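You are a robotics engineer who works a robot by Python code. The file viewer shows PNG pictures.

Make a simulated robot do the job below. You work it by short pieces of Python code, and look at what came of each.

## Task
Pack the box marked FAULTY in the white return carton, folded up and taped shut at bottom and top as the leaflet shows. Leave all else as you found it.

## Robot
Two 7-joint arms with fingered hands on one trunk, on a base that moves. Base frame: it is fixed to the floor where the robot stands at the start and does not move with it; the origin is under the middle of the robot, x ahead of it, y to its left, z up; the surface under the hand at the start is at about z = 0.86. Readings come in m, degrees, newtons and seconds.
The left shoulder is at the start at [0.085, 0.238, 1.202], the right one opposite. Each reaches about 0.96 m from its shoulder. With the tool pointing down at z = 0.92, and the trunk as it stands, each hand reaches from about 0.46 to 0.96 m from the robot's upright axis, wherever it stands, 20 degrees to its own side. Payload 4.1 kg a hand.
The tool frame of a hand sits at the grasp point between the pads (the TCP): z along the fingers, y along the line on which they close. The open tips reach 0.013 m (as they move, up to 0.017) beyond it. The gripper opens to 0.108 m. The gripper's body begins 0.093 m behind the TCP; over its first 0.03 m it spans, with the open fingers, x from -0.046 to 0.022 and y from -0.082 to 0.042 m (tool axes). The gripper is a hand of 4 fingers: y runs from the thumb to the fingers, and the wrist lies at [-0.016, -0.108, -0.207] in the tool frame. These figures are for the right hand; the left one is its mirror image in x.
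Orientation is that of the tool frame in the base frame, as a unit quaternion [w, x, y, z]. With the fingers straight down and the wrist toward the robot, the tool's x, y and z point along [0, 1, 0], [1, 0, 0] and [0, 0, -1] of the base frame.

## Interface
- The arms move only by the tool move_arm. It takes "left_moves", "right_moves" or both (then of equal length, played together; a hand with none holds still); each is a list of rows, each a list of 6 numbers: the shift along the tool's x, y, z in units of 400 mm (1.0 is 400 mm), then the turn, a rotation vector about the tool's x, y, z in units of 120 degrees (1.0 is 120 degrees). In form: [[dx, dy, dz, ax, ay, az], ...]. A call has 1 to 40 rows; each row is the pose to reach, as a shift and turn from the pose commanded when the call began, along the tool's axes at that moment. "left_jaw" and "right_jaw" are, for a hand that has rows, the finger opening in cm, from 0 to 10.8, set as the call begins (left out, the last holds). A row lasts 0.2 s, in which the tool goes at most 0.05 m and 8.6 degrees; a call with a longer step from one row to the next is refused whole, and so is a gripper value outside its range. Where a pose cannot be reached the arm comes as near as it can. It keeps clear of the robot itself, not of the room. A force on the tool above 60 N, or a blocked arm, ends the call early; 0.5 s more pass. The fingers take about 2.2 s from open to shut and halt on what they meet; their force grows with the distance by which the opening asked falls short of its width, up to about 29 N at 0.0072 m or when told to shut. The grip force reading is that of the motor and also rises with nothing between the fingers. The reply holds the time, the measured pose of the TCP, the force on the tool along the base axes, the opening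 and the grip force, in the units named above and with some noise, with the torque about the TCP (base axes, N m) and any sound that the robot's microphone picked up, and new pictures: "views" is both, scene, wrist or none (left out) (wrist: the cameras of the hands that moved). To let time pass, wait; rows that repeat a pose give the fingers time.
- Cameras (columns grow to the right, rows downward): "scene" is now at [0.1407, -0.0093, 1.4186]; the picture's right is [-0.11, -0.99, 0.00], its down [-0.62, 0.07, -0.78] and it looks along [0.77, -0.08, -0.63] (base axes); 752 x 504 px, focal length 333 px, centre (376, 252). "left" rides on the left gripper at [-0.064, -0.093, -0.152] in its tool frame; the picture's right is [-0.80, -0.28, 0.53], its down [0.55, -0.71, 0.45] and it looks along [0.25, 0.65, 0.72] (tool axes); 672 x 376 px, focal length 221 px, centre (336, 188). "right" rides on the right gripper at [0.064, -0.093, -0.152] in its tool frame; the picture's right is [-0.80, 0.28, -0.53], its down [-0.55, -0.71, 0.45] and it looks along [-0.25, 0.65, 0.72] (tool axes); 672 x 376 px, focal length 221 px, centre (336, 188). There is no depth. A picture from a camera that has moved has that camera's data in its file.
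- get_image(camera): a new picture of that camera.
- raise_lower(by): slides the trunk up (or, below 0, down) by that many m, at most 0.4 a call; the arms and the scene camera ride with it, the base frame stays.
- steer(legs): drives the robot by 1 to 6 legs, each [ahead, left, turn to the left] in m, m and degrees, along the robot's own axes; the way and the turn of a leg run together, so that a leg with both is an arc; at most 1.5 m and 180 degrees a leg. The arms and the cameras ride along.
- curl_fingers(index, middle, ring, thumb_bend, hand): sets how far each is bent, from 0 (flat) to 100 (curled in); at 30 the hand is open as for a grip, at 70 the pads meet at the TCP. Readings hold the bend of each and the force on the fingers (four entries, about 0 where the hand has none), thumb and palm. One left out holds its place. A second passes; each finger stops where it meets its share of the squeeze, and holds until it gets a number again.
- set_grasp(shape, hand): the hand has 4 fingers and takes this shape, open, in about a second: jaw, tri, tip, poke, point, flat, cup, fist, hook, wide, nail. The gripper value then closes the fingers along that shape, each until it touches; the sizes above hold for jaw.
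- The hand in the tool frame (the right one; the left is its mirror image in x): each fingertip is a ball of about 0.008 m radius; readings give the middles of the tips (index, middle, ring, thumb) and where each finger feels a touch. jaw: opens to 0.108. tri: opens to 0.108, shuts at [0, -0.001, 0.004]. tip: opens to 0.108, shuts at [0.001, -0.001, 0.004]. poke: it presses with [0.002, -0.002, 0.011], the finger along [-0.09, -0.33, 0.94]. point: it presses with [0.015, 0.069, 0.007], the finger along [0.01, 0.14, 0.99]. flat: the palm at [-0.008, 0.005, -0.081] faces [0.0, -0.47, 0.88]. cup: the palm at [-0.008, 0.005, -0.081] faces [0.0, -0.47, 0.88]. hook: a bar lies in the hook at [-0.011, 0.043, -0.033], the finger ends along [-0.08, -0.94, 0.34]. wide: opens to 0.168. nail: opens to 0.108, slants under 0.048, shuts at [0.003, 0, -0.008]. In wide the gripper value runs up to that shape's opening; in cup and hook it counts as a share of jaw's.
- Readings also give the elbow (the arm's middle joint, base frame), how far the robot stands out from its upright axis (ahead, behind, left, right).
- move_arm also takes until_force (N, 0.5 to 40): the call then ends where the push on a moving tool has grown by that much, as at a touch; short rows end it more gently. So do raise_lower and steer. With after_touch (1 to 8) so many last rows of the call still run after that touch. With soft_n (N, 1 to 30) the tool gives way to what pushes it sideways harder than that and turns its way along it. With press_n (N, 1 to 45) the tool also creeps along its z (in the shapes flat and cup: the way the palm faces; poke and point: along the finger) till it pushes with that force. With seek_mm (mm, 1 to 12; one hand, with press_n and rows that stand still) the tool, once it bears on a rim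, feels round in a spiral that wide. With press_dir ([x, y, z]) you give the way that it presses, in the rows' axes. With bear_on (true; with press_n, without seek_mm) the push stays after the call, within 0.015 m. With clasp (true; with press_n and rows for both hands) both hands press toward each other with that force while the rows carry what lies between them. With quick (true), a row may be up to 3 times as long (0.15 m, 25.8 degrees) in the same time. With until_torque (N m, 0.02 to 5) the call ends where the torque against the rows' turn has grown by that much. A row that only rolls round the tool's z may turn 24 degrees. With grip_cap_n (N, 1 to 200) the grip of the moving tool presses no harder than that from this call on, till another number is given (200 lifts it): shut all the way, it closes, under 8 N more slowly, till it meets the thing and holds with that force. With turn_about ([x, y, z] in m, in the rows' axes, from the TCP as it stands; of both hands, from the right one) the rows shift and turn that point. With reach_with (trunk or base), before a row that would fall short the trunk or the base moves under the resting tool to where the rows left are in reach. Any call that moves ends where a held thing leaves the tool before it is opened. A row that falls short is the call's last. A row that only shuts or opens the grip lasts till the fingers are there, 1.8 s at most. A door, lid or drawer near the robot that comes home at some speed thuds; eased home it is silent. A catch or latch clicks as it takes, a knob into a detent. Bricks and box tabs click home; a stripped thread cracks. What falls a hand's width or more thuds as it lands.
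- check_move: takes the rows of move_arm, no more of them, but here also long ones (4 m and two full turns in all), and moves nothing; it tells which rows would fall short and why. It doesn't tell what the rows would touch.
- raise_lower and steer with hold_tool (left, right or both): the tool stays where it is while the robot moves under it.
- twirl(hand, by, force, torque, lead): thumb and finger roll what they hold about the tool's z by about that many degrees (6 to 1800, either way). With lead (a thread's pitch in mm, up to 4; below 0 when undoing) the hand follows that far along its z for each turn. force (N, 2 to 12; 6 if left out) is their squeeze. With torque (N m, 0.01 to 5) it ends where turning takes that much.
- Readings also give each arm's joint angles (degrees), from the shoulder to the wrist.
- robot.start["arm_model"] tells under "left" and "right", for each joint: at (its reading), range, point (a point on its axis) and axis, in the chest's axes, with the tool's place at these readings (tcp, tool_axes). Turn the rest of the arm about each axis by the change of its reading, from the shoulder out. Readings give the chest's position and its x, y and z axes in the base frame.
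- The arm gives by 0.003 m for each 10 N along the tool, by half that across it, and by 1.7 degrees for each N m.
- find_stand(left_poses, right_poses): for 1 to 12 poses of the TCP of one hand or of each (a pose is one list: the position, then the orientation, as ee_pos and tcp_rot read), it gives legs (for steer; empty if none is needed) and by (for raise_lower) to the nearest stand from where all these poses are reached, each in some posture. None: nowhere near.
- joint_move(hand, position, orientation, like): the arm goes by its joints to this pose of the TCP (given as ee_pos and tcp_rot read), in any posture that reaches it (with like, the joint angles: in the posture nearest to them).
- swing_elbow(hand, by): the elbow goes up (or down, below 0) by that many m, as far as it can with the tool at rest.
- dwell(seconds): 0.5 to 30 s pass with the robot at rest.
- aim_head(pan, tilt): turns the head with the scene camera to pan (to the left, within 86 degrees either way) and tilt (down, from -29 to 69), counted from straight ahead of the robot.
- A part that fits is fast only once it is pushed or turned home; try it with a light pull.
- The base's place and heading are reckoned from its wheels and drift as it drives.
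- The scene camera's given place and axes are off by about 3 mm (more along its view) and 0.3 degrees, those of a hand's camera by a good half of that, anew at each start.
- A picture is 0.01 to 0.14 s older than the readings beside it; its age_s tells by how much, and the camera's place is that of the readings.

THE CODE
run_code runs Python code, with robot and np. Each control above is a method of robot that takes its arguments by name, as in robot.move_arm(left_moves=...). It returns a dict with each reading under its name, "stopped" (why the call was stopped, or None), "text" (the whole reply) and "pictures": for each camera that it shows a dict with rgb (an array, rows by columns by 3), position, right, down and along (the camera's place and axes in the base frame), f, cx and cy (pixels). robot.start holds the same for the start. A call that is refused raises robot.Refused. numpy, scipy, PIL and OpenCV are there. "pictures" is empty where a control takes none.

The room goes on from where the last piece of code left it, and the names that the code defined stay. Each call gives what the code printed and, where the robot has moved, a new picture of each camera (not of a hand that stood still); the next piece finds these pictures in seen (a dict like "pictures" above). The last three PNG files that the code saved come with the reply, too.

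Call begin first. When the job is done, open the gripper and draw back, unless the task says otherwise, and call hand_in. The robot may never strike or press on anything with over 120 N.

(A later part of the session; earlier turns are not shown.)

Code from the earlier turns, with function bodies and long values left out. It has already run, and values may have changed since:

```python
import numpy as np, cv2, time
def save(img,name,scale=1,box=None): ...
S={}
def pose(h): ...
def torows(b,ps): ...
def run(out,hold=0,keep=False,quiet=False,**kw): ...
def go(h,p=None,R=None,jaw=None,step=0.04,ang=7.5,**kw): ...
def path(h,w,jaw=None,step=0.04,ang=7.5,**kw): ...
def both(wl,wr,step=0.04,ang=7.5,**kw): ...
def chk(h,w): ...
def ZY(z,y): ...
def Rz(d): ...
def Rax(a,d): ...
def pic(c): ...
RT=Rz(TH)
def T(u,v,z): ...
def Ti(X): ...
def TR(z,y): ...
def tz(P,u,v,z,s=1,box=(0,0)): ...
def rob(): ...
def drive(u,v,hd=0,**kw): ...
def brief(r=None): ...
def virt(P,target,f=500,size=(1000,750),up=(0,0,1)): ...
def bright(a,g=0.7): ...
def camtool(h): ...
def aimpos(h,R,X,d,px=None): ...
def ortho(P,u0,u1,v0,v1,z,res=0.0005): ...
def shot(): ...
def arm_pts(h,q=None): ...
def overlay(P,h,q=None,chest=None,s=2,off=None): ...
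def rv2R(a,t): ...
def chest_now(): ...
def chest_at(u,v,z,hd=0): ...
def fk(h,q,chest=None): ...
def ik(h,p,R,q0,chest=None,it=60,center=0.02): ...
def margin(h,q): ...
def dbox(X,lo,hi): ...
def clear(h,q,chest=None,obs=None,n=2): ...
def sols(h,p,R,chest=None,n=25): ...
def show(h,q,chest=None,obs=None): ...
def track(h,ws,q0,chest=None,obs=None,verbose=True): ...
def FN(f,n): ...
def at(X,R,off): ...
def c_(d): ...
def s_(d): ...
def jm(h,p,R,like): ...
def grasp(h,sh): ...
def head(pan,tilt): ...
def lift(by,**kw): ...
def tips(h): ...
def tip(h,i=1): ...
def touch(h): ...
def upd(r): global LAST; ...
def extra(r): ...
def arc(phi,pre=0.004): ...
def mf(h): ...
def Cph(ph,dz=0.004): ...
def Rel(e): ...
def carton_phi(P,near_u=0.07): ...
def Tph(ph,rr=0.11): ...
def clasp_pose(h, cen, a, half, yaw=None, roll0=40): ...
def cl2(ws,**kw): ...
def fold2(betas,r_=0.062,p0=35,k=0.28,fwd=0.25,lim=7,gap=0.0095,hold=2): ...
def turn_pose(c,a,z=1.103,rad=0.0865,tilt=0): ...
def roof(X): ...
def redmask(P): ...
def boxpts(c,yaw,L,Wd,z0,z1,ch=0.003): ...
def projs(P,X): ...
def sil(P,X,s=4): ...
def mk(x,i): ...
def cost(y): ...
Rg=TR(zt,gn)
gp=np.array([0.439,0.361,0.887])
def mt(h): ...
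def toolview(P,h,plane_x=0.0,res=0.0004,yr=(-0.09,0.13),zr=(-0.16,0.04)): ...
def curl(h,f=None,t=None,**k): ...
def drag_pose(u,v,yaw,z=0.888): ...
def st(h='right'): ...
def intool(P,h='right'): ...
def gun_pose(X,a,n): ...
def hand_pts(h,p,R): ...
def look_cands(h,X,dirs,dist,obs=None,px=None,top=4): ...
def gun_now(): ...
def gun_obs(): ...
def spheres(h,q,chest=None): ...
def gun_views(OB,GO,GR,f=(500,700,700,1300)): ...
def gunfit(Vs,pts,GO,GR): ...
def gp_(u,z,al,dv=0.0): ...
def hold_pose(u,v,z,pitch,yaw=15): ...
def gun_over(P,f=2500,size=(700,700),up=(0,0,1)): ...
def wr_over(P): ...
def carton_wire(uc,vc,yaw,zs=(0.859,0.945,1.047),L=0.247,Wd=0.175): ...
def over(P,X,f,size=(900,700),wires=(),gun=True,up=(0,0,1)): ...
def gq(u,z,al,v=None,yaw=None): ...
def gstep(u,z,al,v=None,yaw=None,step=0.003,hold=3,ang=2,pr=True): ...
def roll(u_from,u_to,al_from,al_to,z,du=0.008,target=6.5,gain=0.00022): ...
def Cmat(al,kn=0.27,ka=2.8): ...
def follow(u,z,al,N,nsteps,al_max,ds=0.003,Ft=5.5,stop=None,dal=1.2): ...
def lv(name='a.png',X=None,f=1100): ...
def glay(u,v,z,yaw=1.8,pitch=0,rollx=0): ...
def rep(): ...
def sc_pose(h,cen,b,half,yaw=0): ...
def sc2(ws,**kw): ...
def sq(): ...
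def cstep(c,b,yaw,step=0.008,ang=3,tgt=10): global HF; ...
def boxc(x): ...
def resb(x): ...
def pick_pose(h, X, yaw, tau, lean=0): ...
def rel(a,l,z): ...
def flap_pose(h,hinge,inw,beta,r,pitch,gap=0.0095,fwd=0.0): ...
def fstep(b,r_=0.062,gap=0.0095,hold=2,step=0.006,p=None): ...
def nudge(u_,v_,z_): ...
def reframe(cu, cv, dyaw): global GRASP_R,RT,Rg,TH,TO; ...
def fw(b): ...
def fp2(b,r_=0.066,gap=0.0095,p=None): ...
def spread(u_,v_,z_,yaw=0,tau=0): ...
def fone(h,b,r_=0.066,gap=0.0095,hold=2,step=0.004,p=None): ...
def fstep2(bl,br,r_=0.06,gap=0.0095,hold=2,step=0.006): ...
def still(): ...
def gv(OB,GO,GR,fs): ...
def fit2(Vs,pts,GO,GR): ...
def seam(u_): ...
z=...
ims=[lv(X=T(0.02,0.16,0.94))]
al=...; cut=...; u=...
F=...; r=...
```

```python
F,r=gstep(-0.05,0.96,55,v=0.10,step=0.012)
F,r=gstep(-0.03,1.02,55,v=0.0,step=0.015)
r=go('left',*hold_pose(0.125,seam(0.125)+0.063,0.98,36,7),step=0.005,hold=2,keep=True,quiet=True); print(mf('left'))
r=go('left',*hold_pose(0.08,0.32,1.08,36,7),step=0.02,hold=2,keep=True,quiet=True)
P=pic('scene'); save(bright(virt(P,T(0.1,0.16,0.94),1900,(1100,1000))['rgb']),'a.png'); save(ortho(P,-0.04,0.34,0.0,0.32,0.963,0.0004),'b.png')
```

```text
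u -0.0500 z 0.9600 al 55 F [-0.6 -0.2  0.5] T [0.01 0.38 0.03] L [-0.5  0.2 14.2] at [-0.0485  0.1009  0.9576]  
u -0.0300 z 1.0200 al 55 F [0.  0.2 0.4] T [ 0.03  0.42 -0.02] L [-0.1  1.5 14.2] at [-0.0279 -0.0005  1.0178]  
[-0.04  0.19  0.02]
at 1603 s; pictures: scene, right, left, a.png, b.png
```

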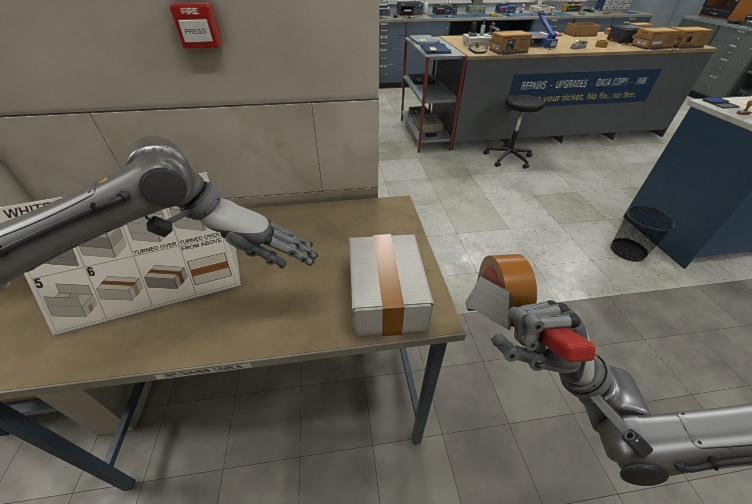

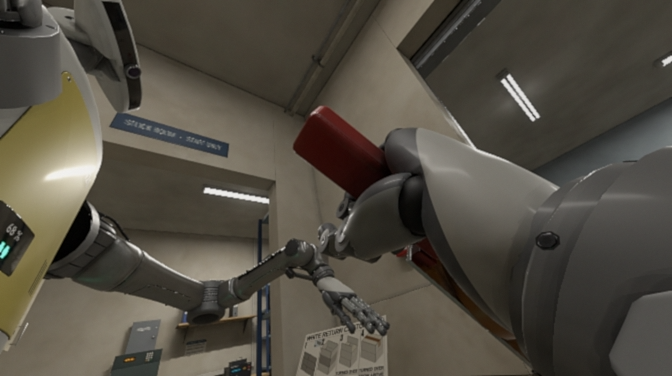

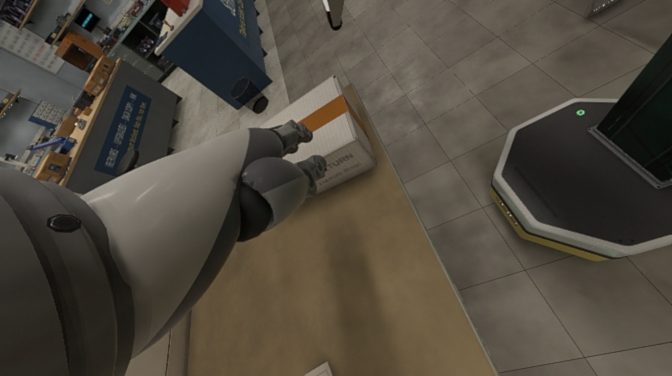

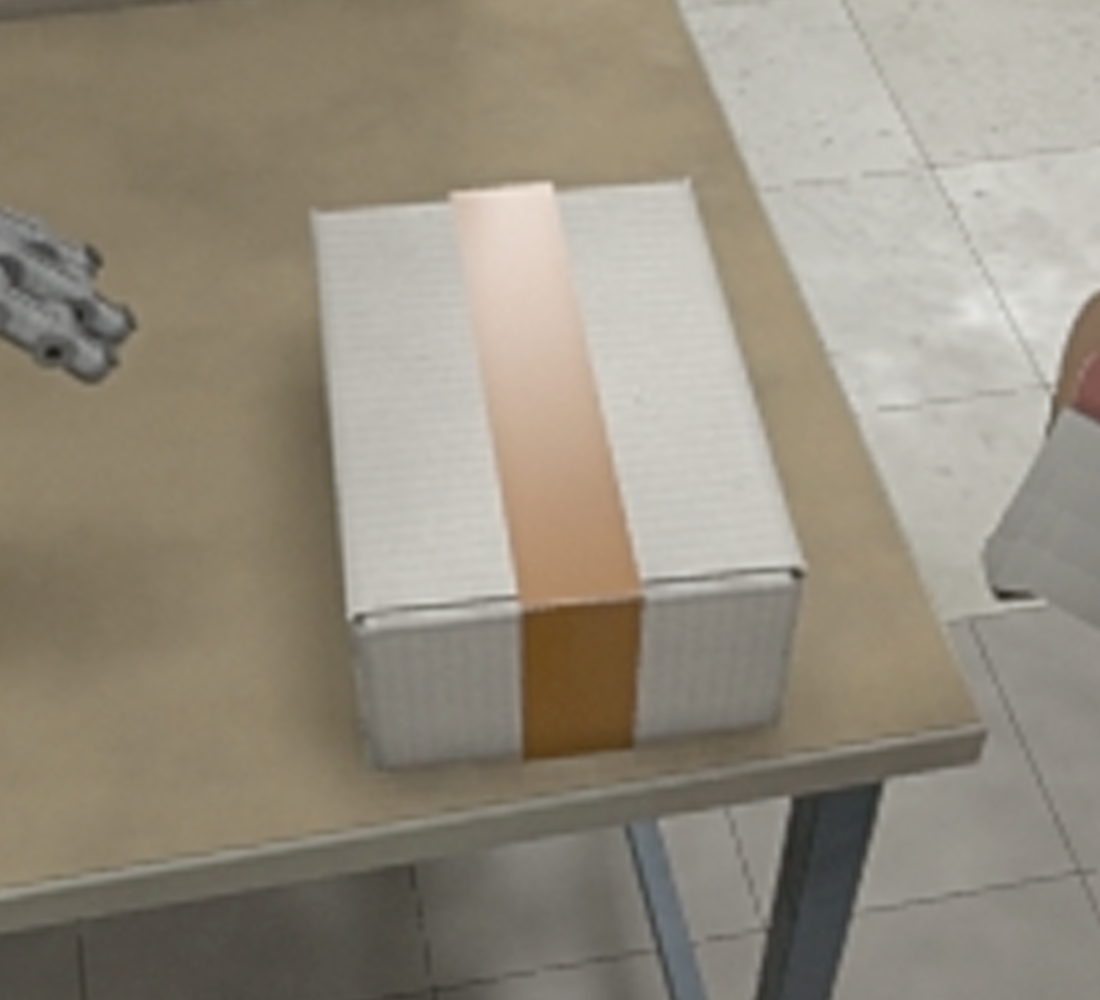

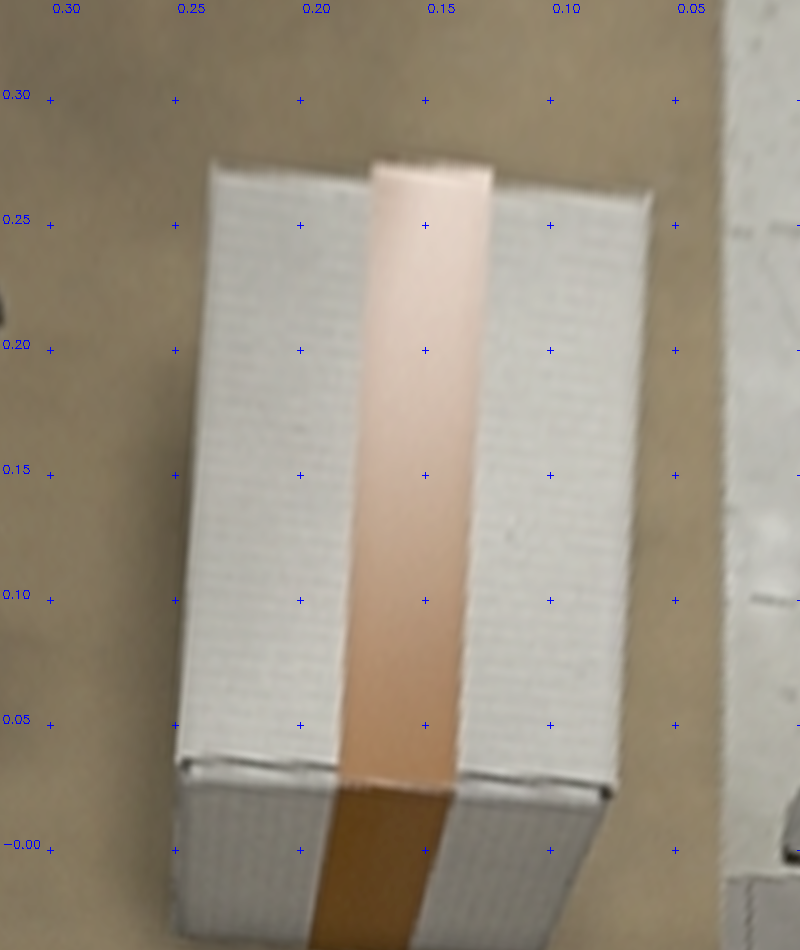

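```python
r=go('right',*gq(0.0,1.10,55,v=-0.03),step=0.02,quiet=True)
r=drive(-0.36,0.22,0)
ob={**gun_obs(),'carton':lambda X:dbox(X,(0.02,0.06,0.859),(0.275,0.255,0.965))}
for d in ((-0.5,-0.75,-0.4),(-0.5,-0.5,-0.7),(-0.35,-0.85,-0.35)):
    print(d); C=look_cands('left',(0.272,0.148,0.92),d,0.30,ob,top=2)
```

```text
robot (array([-0.3623,  0.2185]), 0.030000000000001137) None
(-0.5, -0.75, -0.4)
60 [0.26 0.31 0.98] [  68.   28.  -66.   42.  127. -106.   94.] 9.0 (0.013, 'tip', 'table') 0.053
80 [0.27 0.32 0.95] [  67.   24.  -63.   34.  118. -102.   69.] 13.0 (-0.032, 'tip', 'table') 0.011
(-0.5, -0.5, -0.7)
40 [0.27 0.29 1.02] [  74.   29.  -66.   57.  110. -105.   99.] 10.0 (0.06, 'tip', 'table') 0.053
60 [0.29 0.31 1.  ] [  73.   26.  -66.   51.  104. -100.   75.] 15.0 (0.027, 'tip', 'table') 0.058
(-0.35, -0.85, -0.35)
340 [0.32 0.23 1.07] [  63.   19.  -22.   37.  124. -109. -154.] 6.0 (0.089, 'wrist', 'leaflet') 0.108
0 [0.29 0.25 1.07] [  56.   23.  -23.   52.  125. -110. -167.] 5.0 (0.076, 'wrist', 'leaflet') 0.089
at 1608 s; pictures: scene, right, left
```

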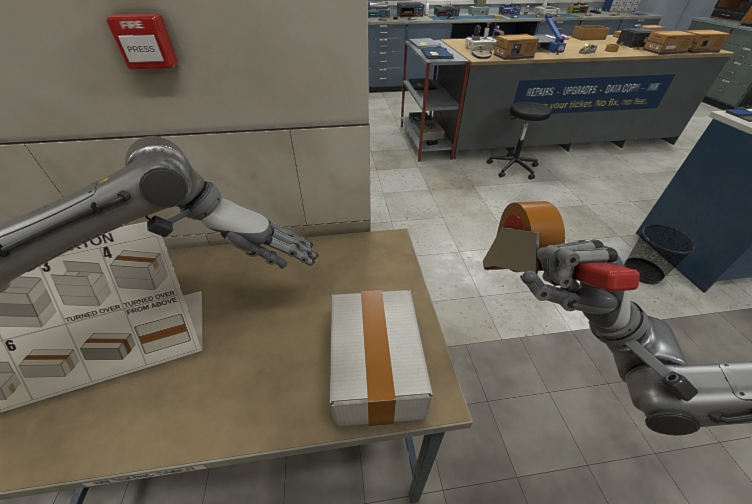

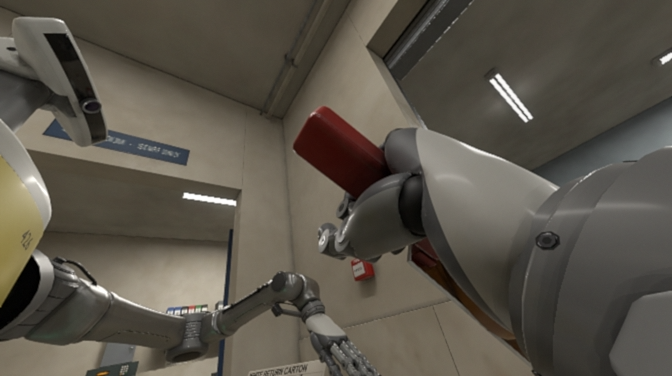

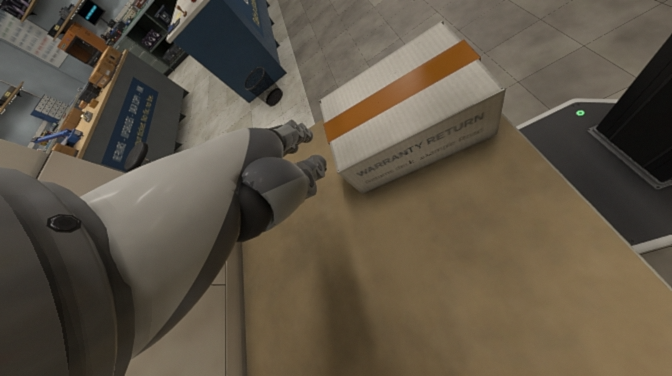

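```python
ws=[hold_pose(0.35,0.17,1.08,42,7),hold_pose(0.47,0.13,1.03,50,0)]
q=track('left',ws,S['left_joint angles'],None,ob); print(clear('left',q,None,ob,n=4))
```

```text
l [0.325 0.279 1.092] [ 75.  37. -59.  86.  90. -77. -22.] m 37 err 0.0 elb [0.09 0.58 1.28] (0.108, 'tip', 'carton')
l [0.459 0.239 1.057] [ 90.   5. -63.  16.  92. -82. -63.] m 14 err 0.042 elb [0.1  0.34 1.31] (0.125, 'wrist', 'wall')
[(0.128, 'wrist', 'wall'), (0.143, 'tip', 'carton'), (0.155, 'tip', 'table'), (0.191, 'wrist', 'alarm')]
at 1608 s; pictures: none, as the robot has not moved
```

```python
r=path('left',[hold_pose(0.35,0.17,1.08,42,7),hold_pose(0.425,0.12,1.03,48,-2)],step=0.02,ang=4,hold=3); show('left',np.array(S['left_joint angles']),None,ob)
Q=pic('left'); print(Ti(Q['position'])); save(bright(virt(Q,T(0.26,0.15,0.92),1000,(1100,800))['rgb']),'a.png')
```

```text
l p [0.4188 0.2294 1.0548] z [ 0.01  0.34 -0.94] y [-0.03 -0.94 -0.34] F [ 0.1 -0.   0.3] T [-0.01 -0.02  0.  ] op 0.1039 g 0.1 ff [0.0, 0.0, 0.1, 0.1, 0.0, 0.0]
r p [ 0.0208 -0.0091  1.2495] z [0.06 0.99 0.13] y [ 0.45 -0.14  0.88] F [ 0.6 -0.1 -4.2] T [0.29 0.43 0.02] op 0.0397 g 86.8 ff [46.2, 29.1, 68.7, 0.1, 0.0, 28.5]
  + left_mean force : [0.31, -0.09, 0.14]
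  + right_mean force : [0.34, -0.03, -3.99]
  touch r [[0.017, -0.075, 1.265], [0.026, -0.057, 1.234], [0.051, -0.06, 1.242], None]
l [ 86.  10. -59.  32.  89. -82. -56.] m 30.0 elb [0.11 0.38 1.3 ] wr [0.43 0.26 1.29] [(0.131, 'wrist', 'wall'), (0.138, 'tip', 'carton')]
[0.3536 0.2654 1.2289]
at 1611 s; pictures: scene, left, a.png
```

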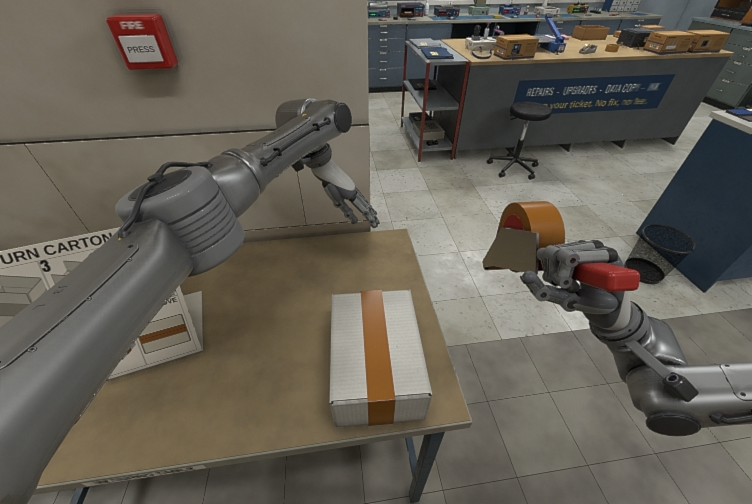

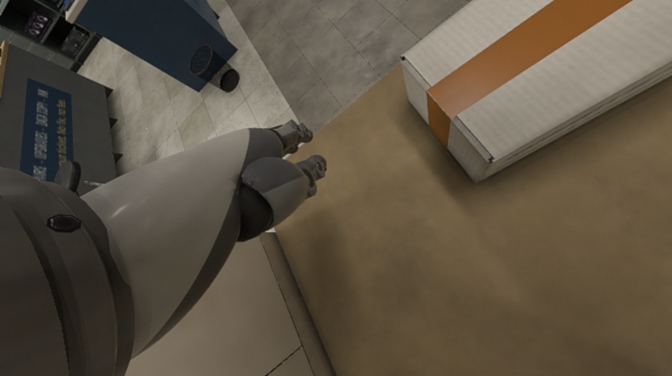

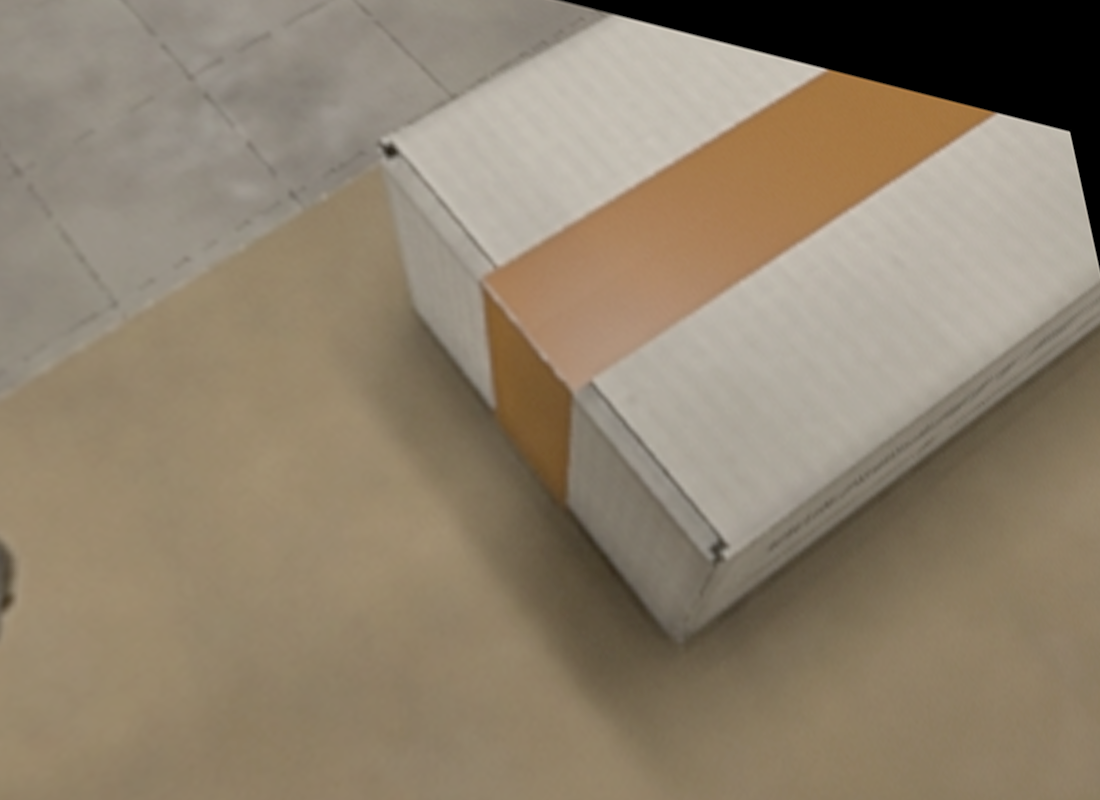

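```python
r=path('left',[hold_pose(0.35,0.17,1.10,42,7),hold_pose(0.22,0.30,1.12,36,10)],step=0.025,ang=4,quiet=True)
r=drive(-0.55,0.24,0)
lift(0.07)
r=go('left',T(-0.02,0.44,1.19),None,step=0.03,quiet=True)
r=go('right',*gq(-0.03,1.10,60,v=0.10),step=0.02,quiet=True)
r=drive(-0.55,0.60,0)
ws=[gun_pose([0.05,0.45,1.07],[0.95,0,-0.3],[0.2,0.5,0.8]),glay(0.18,0.427,0.98)]
q=track('right',ws,S['right_joint angles'],None,{'carton':ob['carton']})
r=path('right',ws,step=0.02,ang=4,hold=3,keep=True)
P=head(-15,52)
save(ortho(P,-0.2,0.4,-0.05,1.0,0.859,0.001),'a.png')
im,V=gun_over(P,f=1200,size=(800,800),up=RT@[1,0,0]); save(im,'b.png')
```

```text
robot (array([-0.5482,  0.2412]), -0.16999999999999815) None
chest [-0.5412  0.2401  1.3817] None
robot (array([-0.5502,  0.5995]), 0.33000000000000185) None
r [-0.174  0.517  1.126] [ 42.  68. -92. 121.  24.  49.  32.] m 7 err 0.0 elb [-0.29  0.04  1.28] (0.156, 'wrist', 'carton')
r [-0.051  0.443  0.915] [  67.   55. -114.   90.  -19.   31.   66.] m 27 err 0.0 elb [-0.17  0.12  1.33] (0.06, 'wrist', 'carton')
l p [-0.022   0.7967  1.1893] z [-0.02  0.14 -0.99] y [ 0.17 -0.97 -0.14] F [ 0.3  0.3 -0.3] T [-0.01 -0.    0.  ] op 0.1039 g 0.1 ff [0.0, 0.1, 0.0, 0.0, 0.0, 0.1]
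r p [-0.0516  0.4425  0.914 ] z [-0.07  0.1  -0.99] y [-0.15  0.98  0.11] F [-0.   0.5 -3.1] T [-0.12  0.47 -0.04] op 0.0397 g 84.4 ff [41.5, 28.2, 73.1, 0.0, 0.0, 25.9]
  + left_mean force : [-0.12, 0.01, -0.32]
  + right_mean force : [-0.29, 0.02, -4.66]
  touch r [[-0.062, 0.455, 0.979], [-0.035, 0.434, 0.962], [-0.019, 0.458, 0.961], None]
at 1632 s; pictures: scene, right, left, a.png, b.png
```

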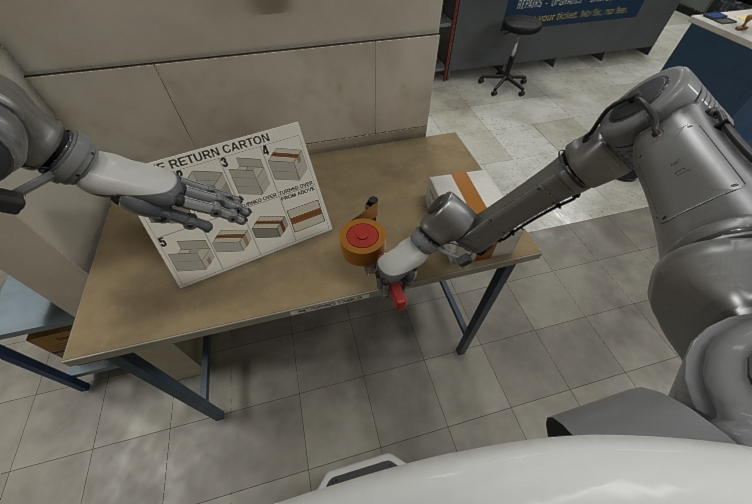

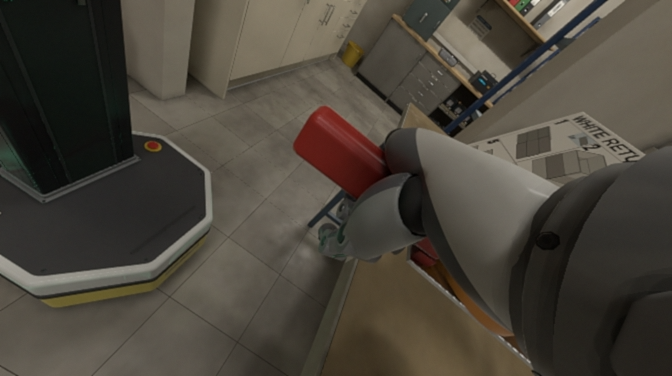

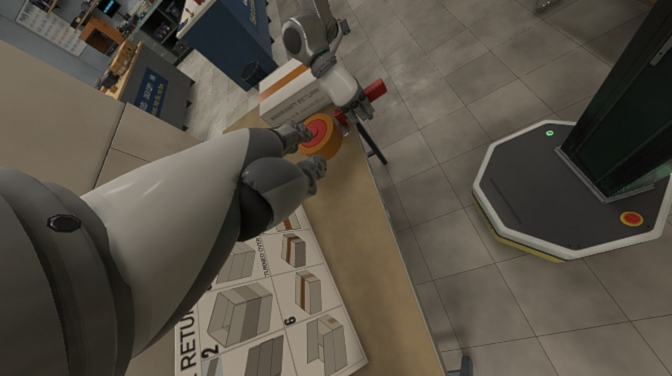

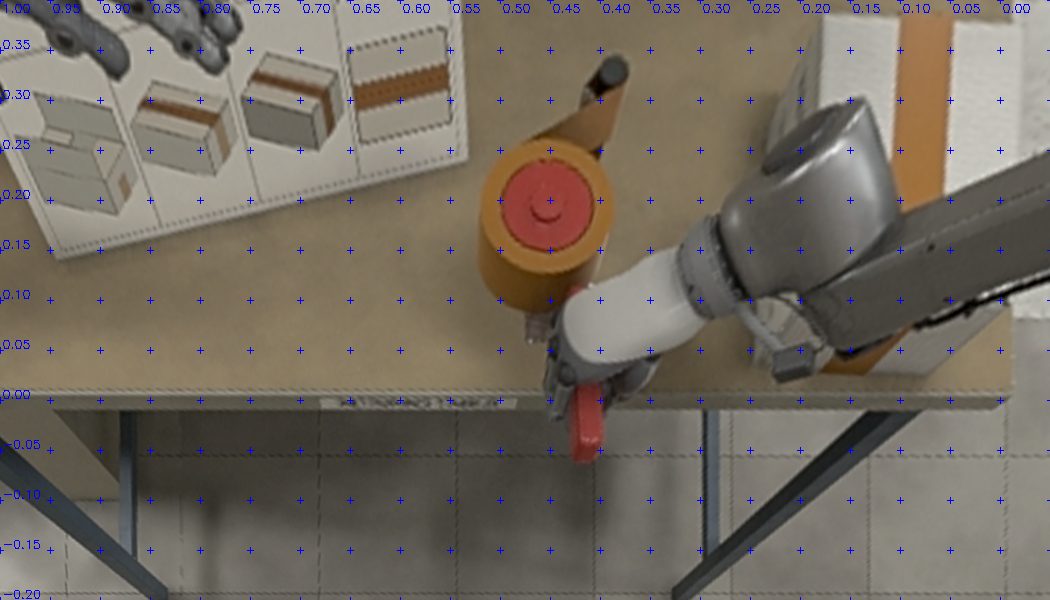

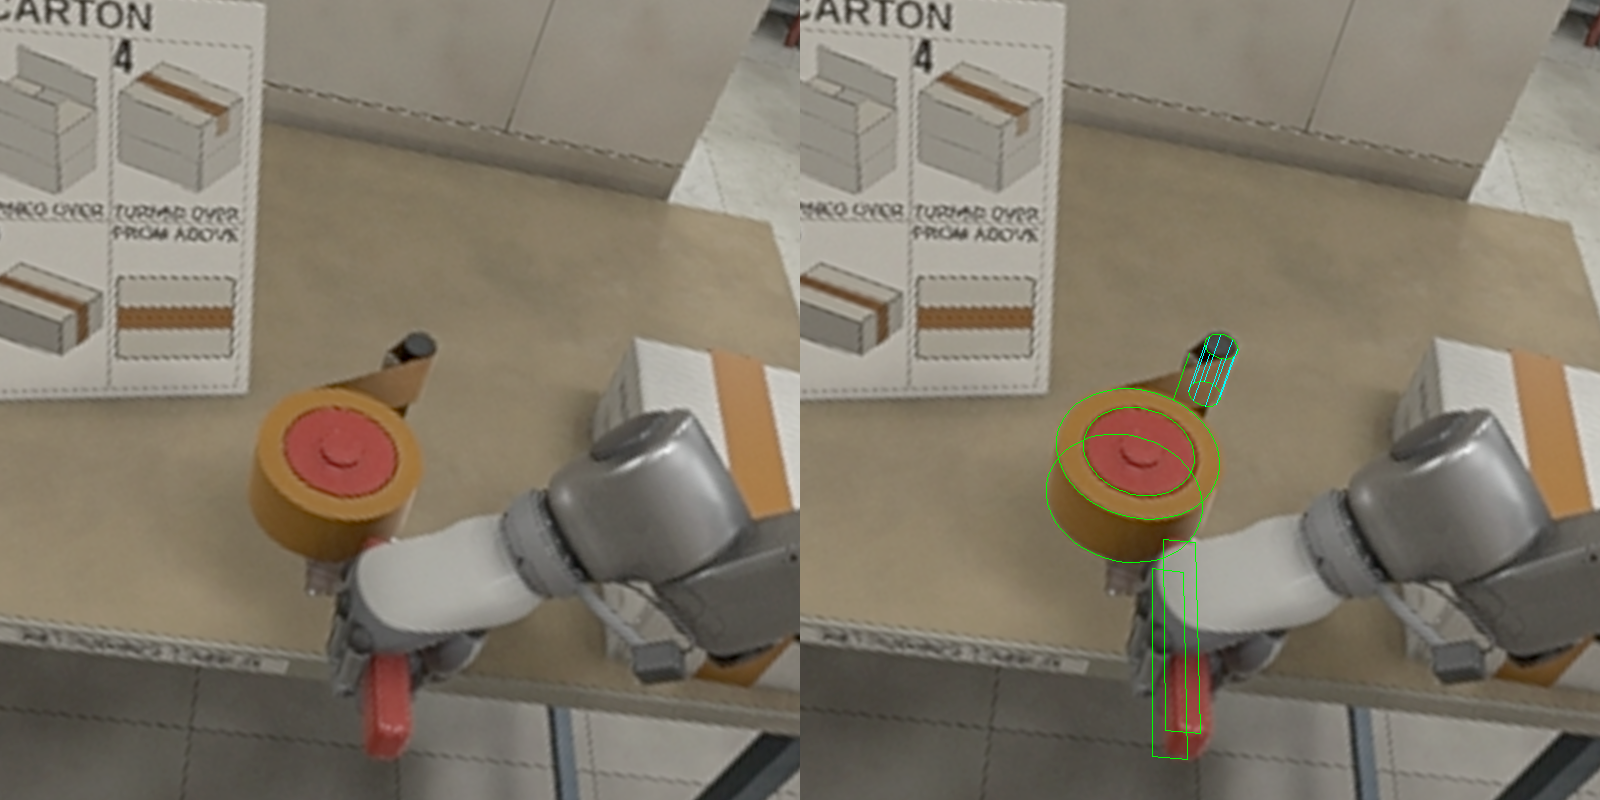

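```python
Fb=mf('right').copy()
r=go('right',*glay(0.183,0.427,0.905),step=0.01,hold=4,keep=True,quiet=True); Fb=mf('right').copy(); print(Fb,mt('right'))
z=0.90
for k in range(16):
    z-=0.0015
    r=go('right',*glay(0.183,0.427,z),step=0.003,hold=3,keep=True,quiet=True)
    print(round(z,4),(mf('right')-Fb).round(1),mt('right').round(2),r['stopped'] or '',r.get('heard') or '')
    if mf('right')[2]-Fb[2]>2.6 or r['stopped']: break
ZL=z
P=pic('scene'); im,V=gun_over(P,f=1200,size=(800,800),up=RT@[1,0,0]); save(im,'b.png')
im,V=gun_over(pic('left'),f=1000,size=(800,600)); save(im,'a.png')
```

```text
[ 0.19 -0.01 -4.36] [-0.099  0.475  0.02 ]
0.8985 [0.1 0.3 0.2] [-0.13  0.48  0.  ]  
0.897 [-0.5 -0.2  0.1] [-0.13  0.46 -0.01]  
0.8955 [-0.3  0.6  0.2] [-0.1   0.45  0.02]  
0.894 [ 0.2 -0.5 -0. ] [-0.12  0.47  0.01]  
0.8925 [-0.4  0.2  0.4] [-0.15  0.49  0.01]  
0.891 [-0.2 -0.2  0.6] [-0.12  0.39 -0.03]  
0.8895 [-0.1  0.1  0.7] [-0.14  0.31  0.04]  
0.888 [-0.8  0.   3.1] [-0.05 -0.04  0.04]
at 1642 s; pictures: scene, right, b.png, a.png
```

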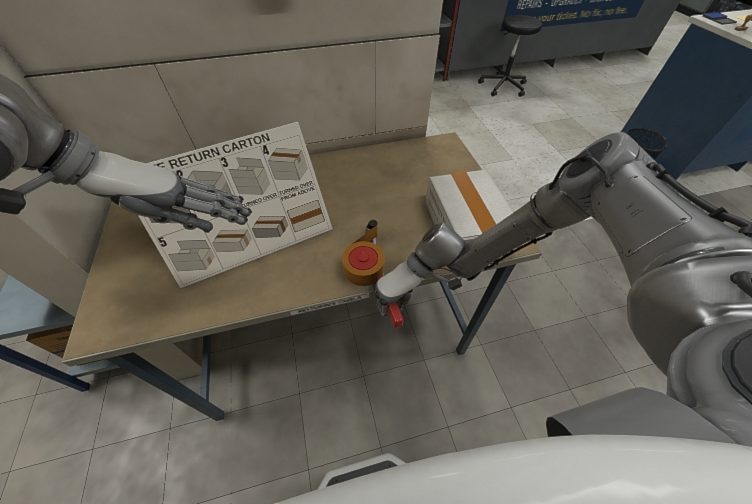

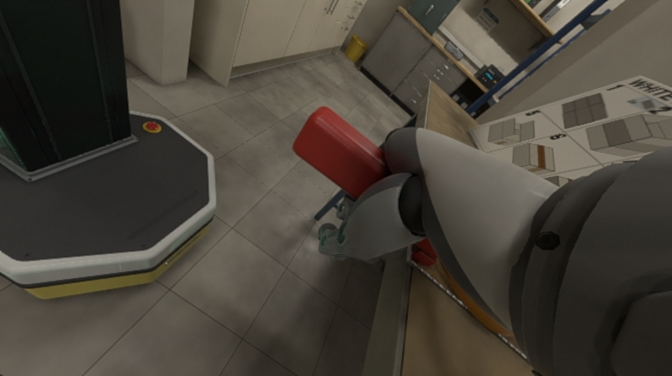

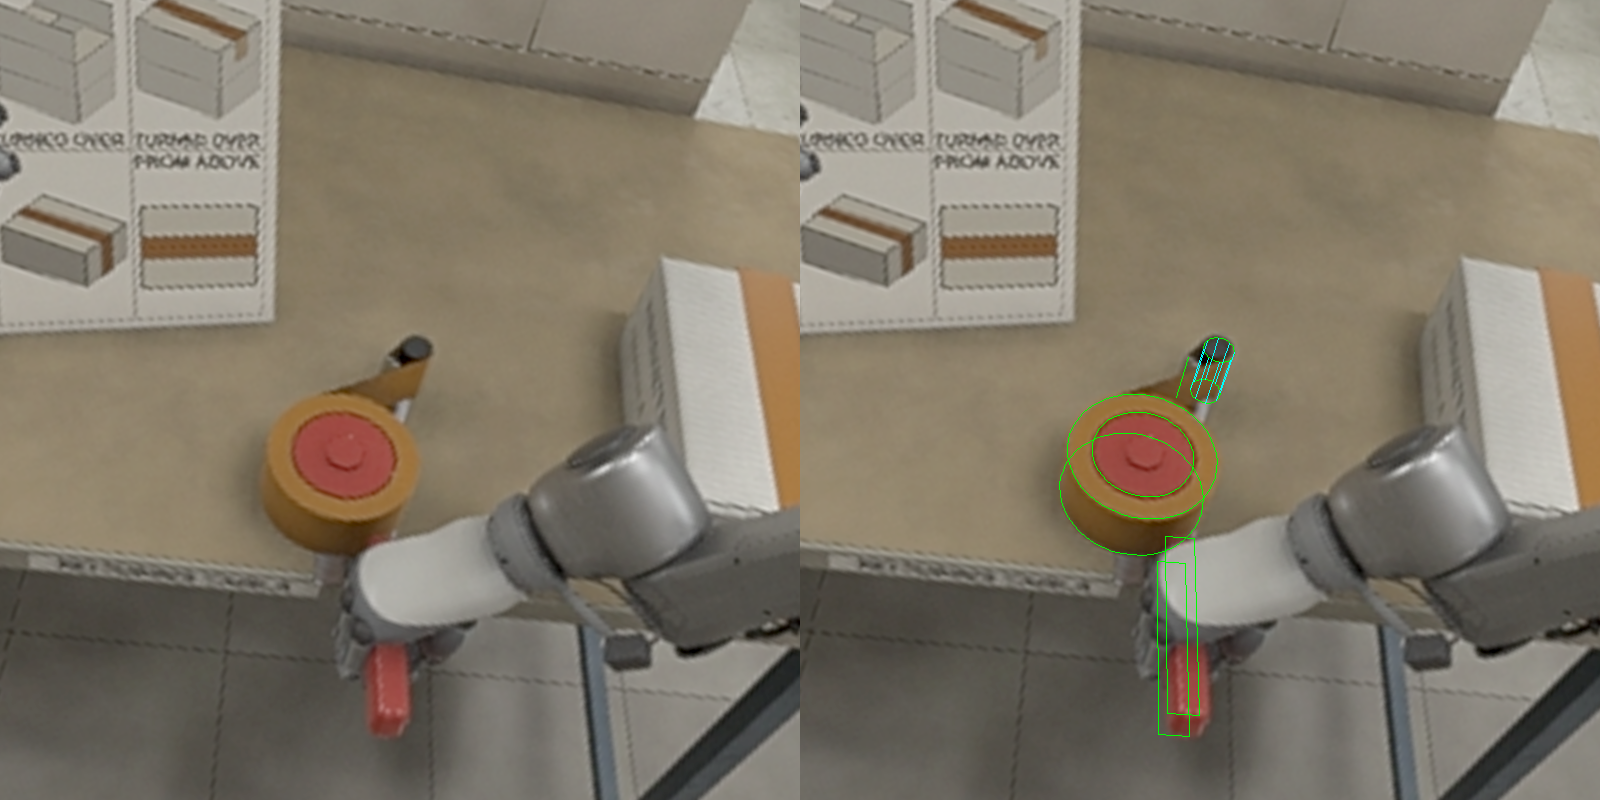

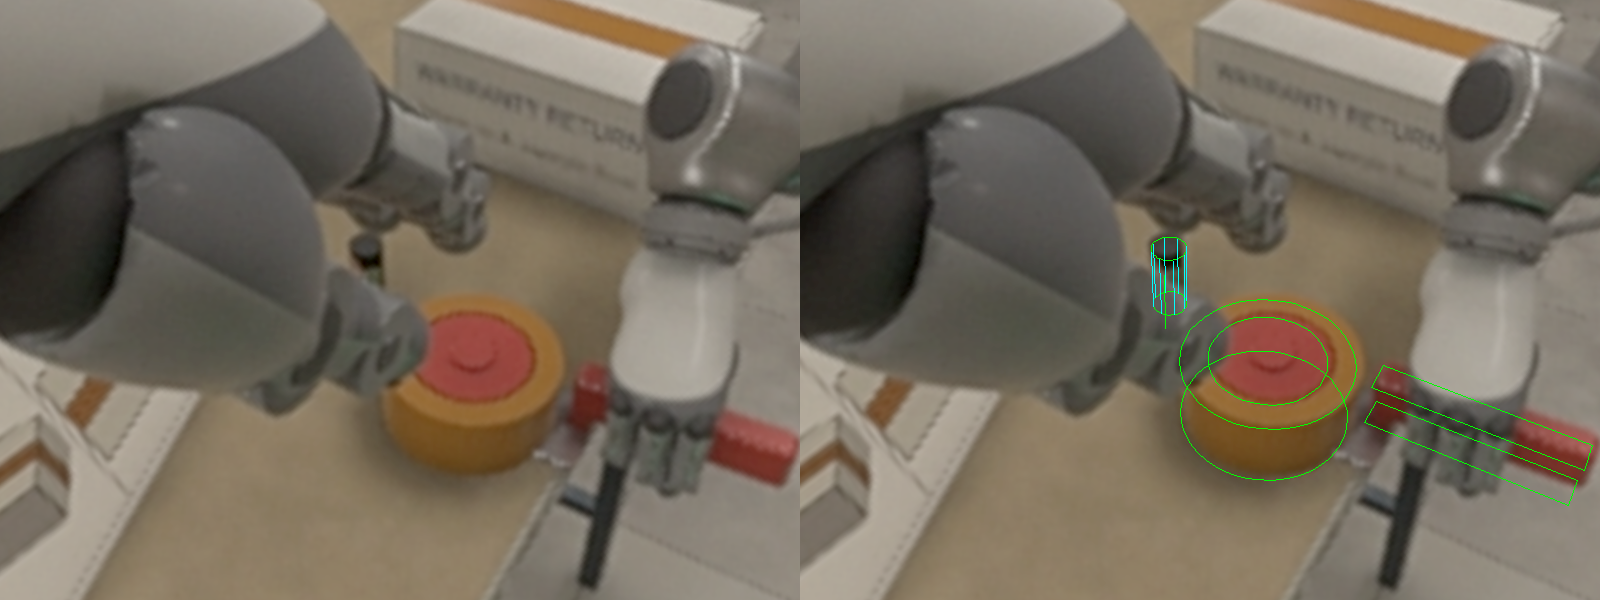

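```python
curl('right',t=45); rep()
for f_ in (92,85,78,70,60,45,35):
    curl('right',f_); rep()
p,R=pose('right')
r=go('right',p+[0,0,0.012],R,step=0.0012,hold=3,keep=True,quiet=True); rep()
curl('right',30,30)
r=go('right',p+[0,0,0.13],R,step=0.01,hold=2,keep=True,quiet=True); rep()
HOLDING=False
r=go('right',T(-0.06,0.30,1.10),R,step=0.03,hold=2,quiet=True)
grasp('right','jaw')
P=pic('scene'); save(np.hstack([ortho(P,-0.15,0.3,0.3,0.65,0.9135,0.0005),ortho(P,-0.15,0.3,0.3,0.65,0.904,0.0005)]),'a.png')
print((RT.T@Rg).round(3), gp if 'gp' in globals() else None); print((RT.T@drag_pose(0,0,0)[1]).round(3))
```

```text
[95.0, 99.0, 100.0, 21.0] [28.8, 29.6, 72.5, 0.1, 0.0, 27.7] [-0.7589  0.1847 -0.8   ] [0.08, 0.07, -0.06] None
[92.0, 92.0, 93.0, 12.0] [2.0, 0.1, 1.8, 0.0, 0.1, 3.8] [ 1.0214 -0.9469  1.9   ] [0.0, -0.01, -0.04] None
[85.0, 85.0, 86.0, 13.0] [0.3, 0.0, 0.0, 0.0, 0.0, 2.9] [ 0.2625 -0.7623  3.5   ] [-0.02, 0.0, 0.0] None
[78.0, 78.0, 78.0, 47.0] [0.3, 0.0, 0.0, 0.0, 0.0, 5.0] [-0.5793  0.2727  5.3   ] [0.02, -0.14, -0.04] None
[71.0, 70.0, 70.0, 55.0] [0.2, 0.1, 0.0, 0.0, 0.1, 4.8] [ 0.2659 -0.3151  4.2   ] [0.04, -0.07, -0.02] None
[60.0, 60.0, 60.0, 51.0] [0.0, 0.1, 0.0, 0.0, 0.0, 4.7] [ 0.0881 -0.1796  5.2   ] [0.07, -0.14, -0.05] None
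[45.0, 45.0, 45.0, 47.0] [0.1, 0.0, 0.0, 0.1, 0.0, 4.5] [-0.227  -0.4455  4.4   ] [0.04, -0.16, 0.0] None
[35.0, 35.0, 35.0, 45.0] [0.1, 0.0, 0.1, 0.0, 0.0, 4.5] [-0.6336 -0.9791  4.9   ] [0.07, -0.1, 0.02] None
[35.0, 35.0, 35.0, 44.0] [0.0, 0.0, 0.0, 0.0, 0.1, 0.1] [-0.4895  0.3168 -0.1   ] [-0.02, 0.02, 0.0] None
[30.0, 30.0, 30.0, 33.0] [0.0, 0.0, 0.1, 0.1, 0.0, 0.1] [ 0.8944 -0.0068  0.4   ] [0.0, 0.02, -0.01] None
[[-0.319  0.944  0.086]
 [ 0.912  0.331 -0.244]
 [-0.259 -0.    -0.966]] [0.439 0.361 0.887]
[[-0.966  0.     0.259]
 [ 0.     1.    -0.   ]
 [-0.259 -0.    -0.966]]
at 1661 s; pictures: scene, right, a.png
```

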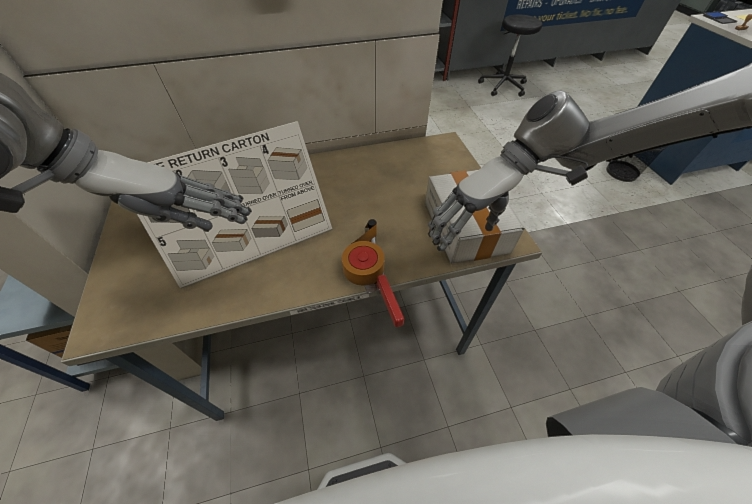

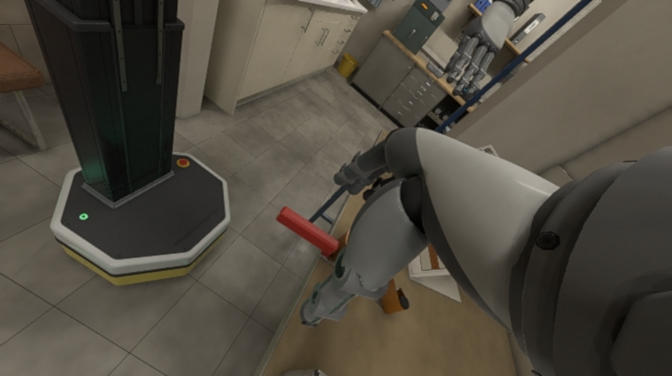

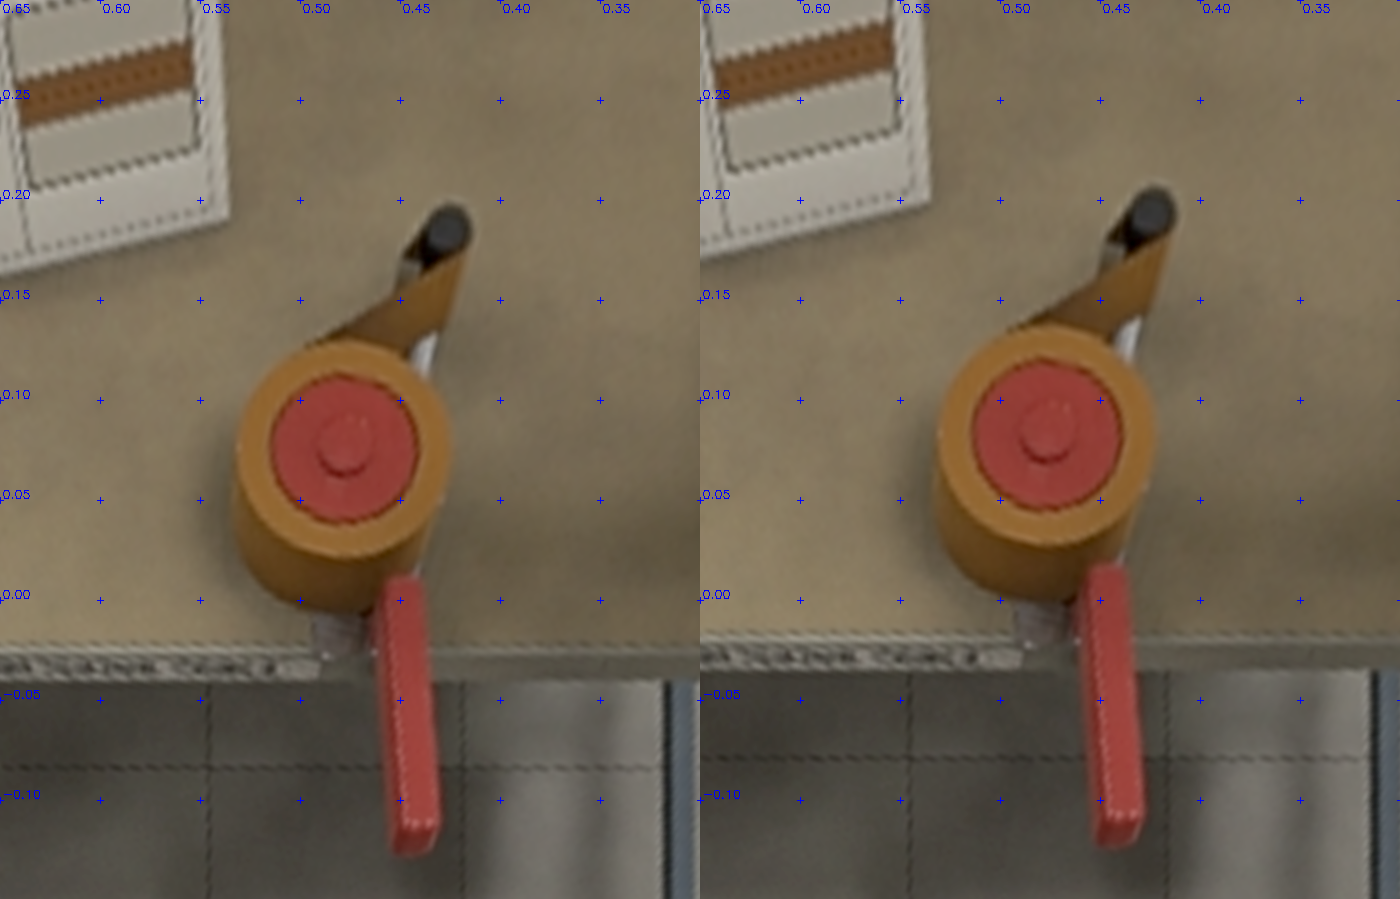

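```python
obC={'carton':lambda X:dbox(X,(0.02,0.06,0.859),(0.28,0.255,0.965))}
PU,PV,PY=-0.0224,0.4443,3.3
w1=[drag_pose(PU,PV,PY,0.98),drag_pose(PU,PV,PY),drag_pose(0.04,0.44,0),drag_pose(0.12,0.435,-4)]
w2=[drag_pose(0.22,0.43,-10),drag_pose(0.31,0.425,-28),drag_pose(0.38,0.40,-52),drag_pose(0.439,0.361,-70.7)]
print(S['right_joint angles'])
ss=sols('right',*w1[0]); 
for q_ in ss[:4]: show('right',q_,None,obC)
q0,e=ik('right',*w1[0],[30,50,-35,110,70,-65,-45]); 
q=track('right',w1,q0,None,obC); ch=chest_at(-0.385,0.60,1.382); q=track('right',[w1[-1]]+w2,q,ch,obC)
print(); q=track('right',w1,S['right_joint angles'],None,obC); q=track('right',[w1[-1]]+w2,q,ch,obC)
```

```text
[89.0, 81.3, -125.0, 101.7, -19.0, 49.4, 66.7]
r [ 32.  52. -45. 100. -97.  54. 116.] m 44.0 elb [-0.28  0.09  1.19] wr [-0.05  0.33  1.18] [(0.107, 'tip', 'table'), (0.121, 'tip', 'carton')]
r [  77.   61. -119.  105.  -34.    7.   79.] m 28.0 elb [-0.17  0.1   1.4 ] wr [-0.05  0.33  1.18] [(0.107, 'tip', 'table'), (0.121, 'tip', 'carton')]
r [ 25.  47. -40. 122.  65. -63. -42.] m 22.0 elb [-0.3   0.1   1.15] wr [-0.05  0.33  1.18] [(0.107, 'tip', 'table'), (0.121, 'tip', 'carton')]
r [  67.   64. -102.  122.   55.  -19.  -12.] m 22.0 elb [-0.2   0.08  1.36] wr [-0.05  0.33  1.18] [(0.107, 'tip', 'table'), (0.121, 'tip', 'carton')]
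r [-0.022  0.444  0.98 ] [ 25.  48. -40. 122.  65. -63. -42.] m 22 err 0.0 elb [-0.3   0.1   1.15] (0.107, 'tip', 'table')
r [-0.022  0.444  0.888] [ 21.  43. -45. 111.  61. -55. -50.] m 25 err 0.0 elb [-0.32  0.12  1.12] (0.018, 'tip', 'table')
r [0.04  0.44  0.888] [ 28.  41. -45. 101.  65. -55. -52.] m 36 err 0.0 elb [-0.28  0.14  1.13] (0.01, 'tip', 'table')
r [0.12  0.435 0.888] [ 36.  36. -45.  85.  70. -54. -57.] m 48 err 0.0 elb [-0.23  0.18  1.14] (0.01, 'tip', 'table')
r [0.12  0.435 0.888] [ 17.  45. -45. 115.  54. -53. -40.] m 29 err 0.0 elb [-0.19  0.11  1.12] (0.01, 'tip', 'table')
r [0.22  0.43  0.888] [ 27.  40. -45. 100.  59. -52. -42.] m 32 err 0.0 elb [-0.12  0.15  1.13] (0.01, 'tip', 'table')
r [0.31  0.425 0.888] [ 33.  32. -42.  84.  48. -50. -28.] m 48 err 0.0 elb [-0.08  0.2   1.12] (0.01, 'tip', 'table')
r [0.38  0.4   0.888] [ 37.  23. -37.  68.  29. -49.  -7.] m 46 err 0.0 elb [-0.05  0.26  1.12] (0.01, 'tip', 'table')
r [0.439 0.361 0.888] [ 47.  16. -34.  45.  20. -45.   8.] m 39 err 0.0 elb [-0.01  0.31  1.15] (0.01, 'tip', 'table')

r [-0.022  0.444  0.98 ] [  76.   61. -116.  104.  -41.    9.   86.] m 27 err 0.0 elb [-0.17  0.1   1.39] (0.092, 'tip', 'carton')
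r [-0.022  0.444  0.888] [  61.   55. -107.   93.  -44.   10.   81.] m 33 err 0.0 elb [-0.18  0.11  1.3 ] (0.018, 'tip', 'table')
r [0.04  0.44  0.888] [  60.   52. -101.   82.  -43.   16.   81.] m 42 err 0.0 elb [-0.17  0.12  1.29] (0.01, 'tip', 'table')
r [0.12  0.435 0.888] [ 59.  45. -95.  66. -39.  25.  79.] m 48 err 0.0 elb [-0.16  0.16  1.26] (0.01, 'tip', 'table')
r [0.12  0.435 0.888] [  62.   57. -111.   97.  -55.    3.   97.] m 36 err 0.0 elb [-0.03  0.1   1.31] (0.01, 'tip', 'table')
r [0.22  0.43  0.888] [  59.   52. -100.   80.  -50.   13.   95.] m 39 err 0.0 elb [-0.02  0.13  1.29] (0.01, 'tip', 'table')
r [0.31  0.425 0.888] [  66.   44. -107.   67.  -44.    8.  111.] m 40 err 0.0 elb [0.02 0.18 1.29] (0.01, 'tip', 'table')
r [0.38  0.4   0.888] [  77.   34. -131.   57.  -26.   -2.  131.] m 16 err 0.0 elb [0.06 0.25 1.32] (0.01, 'tip', 'table')
r [0.439 0.361 0.888] [  77.   24. -147.   35.  -21.    6.  157.] m 0 err 0.0 elb [0.07 0.3  1.3 ] (0.01, 'tip', 'table')
at 1661 s; pictures: none, as the robot has not moved
```

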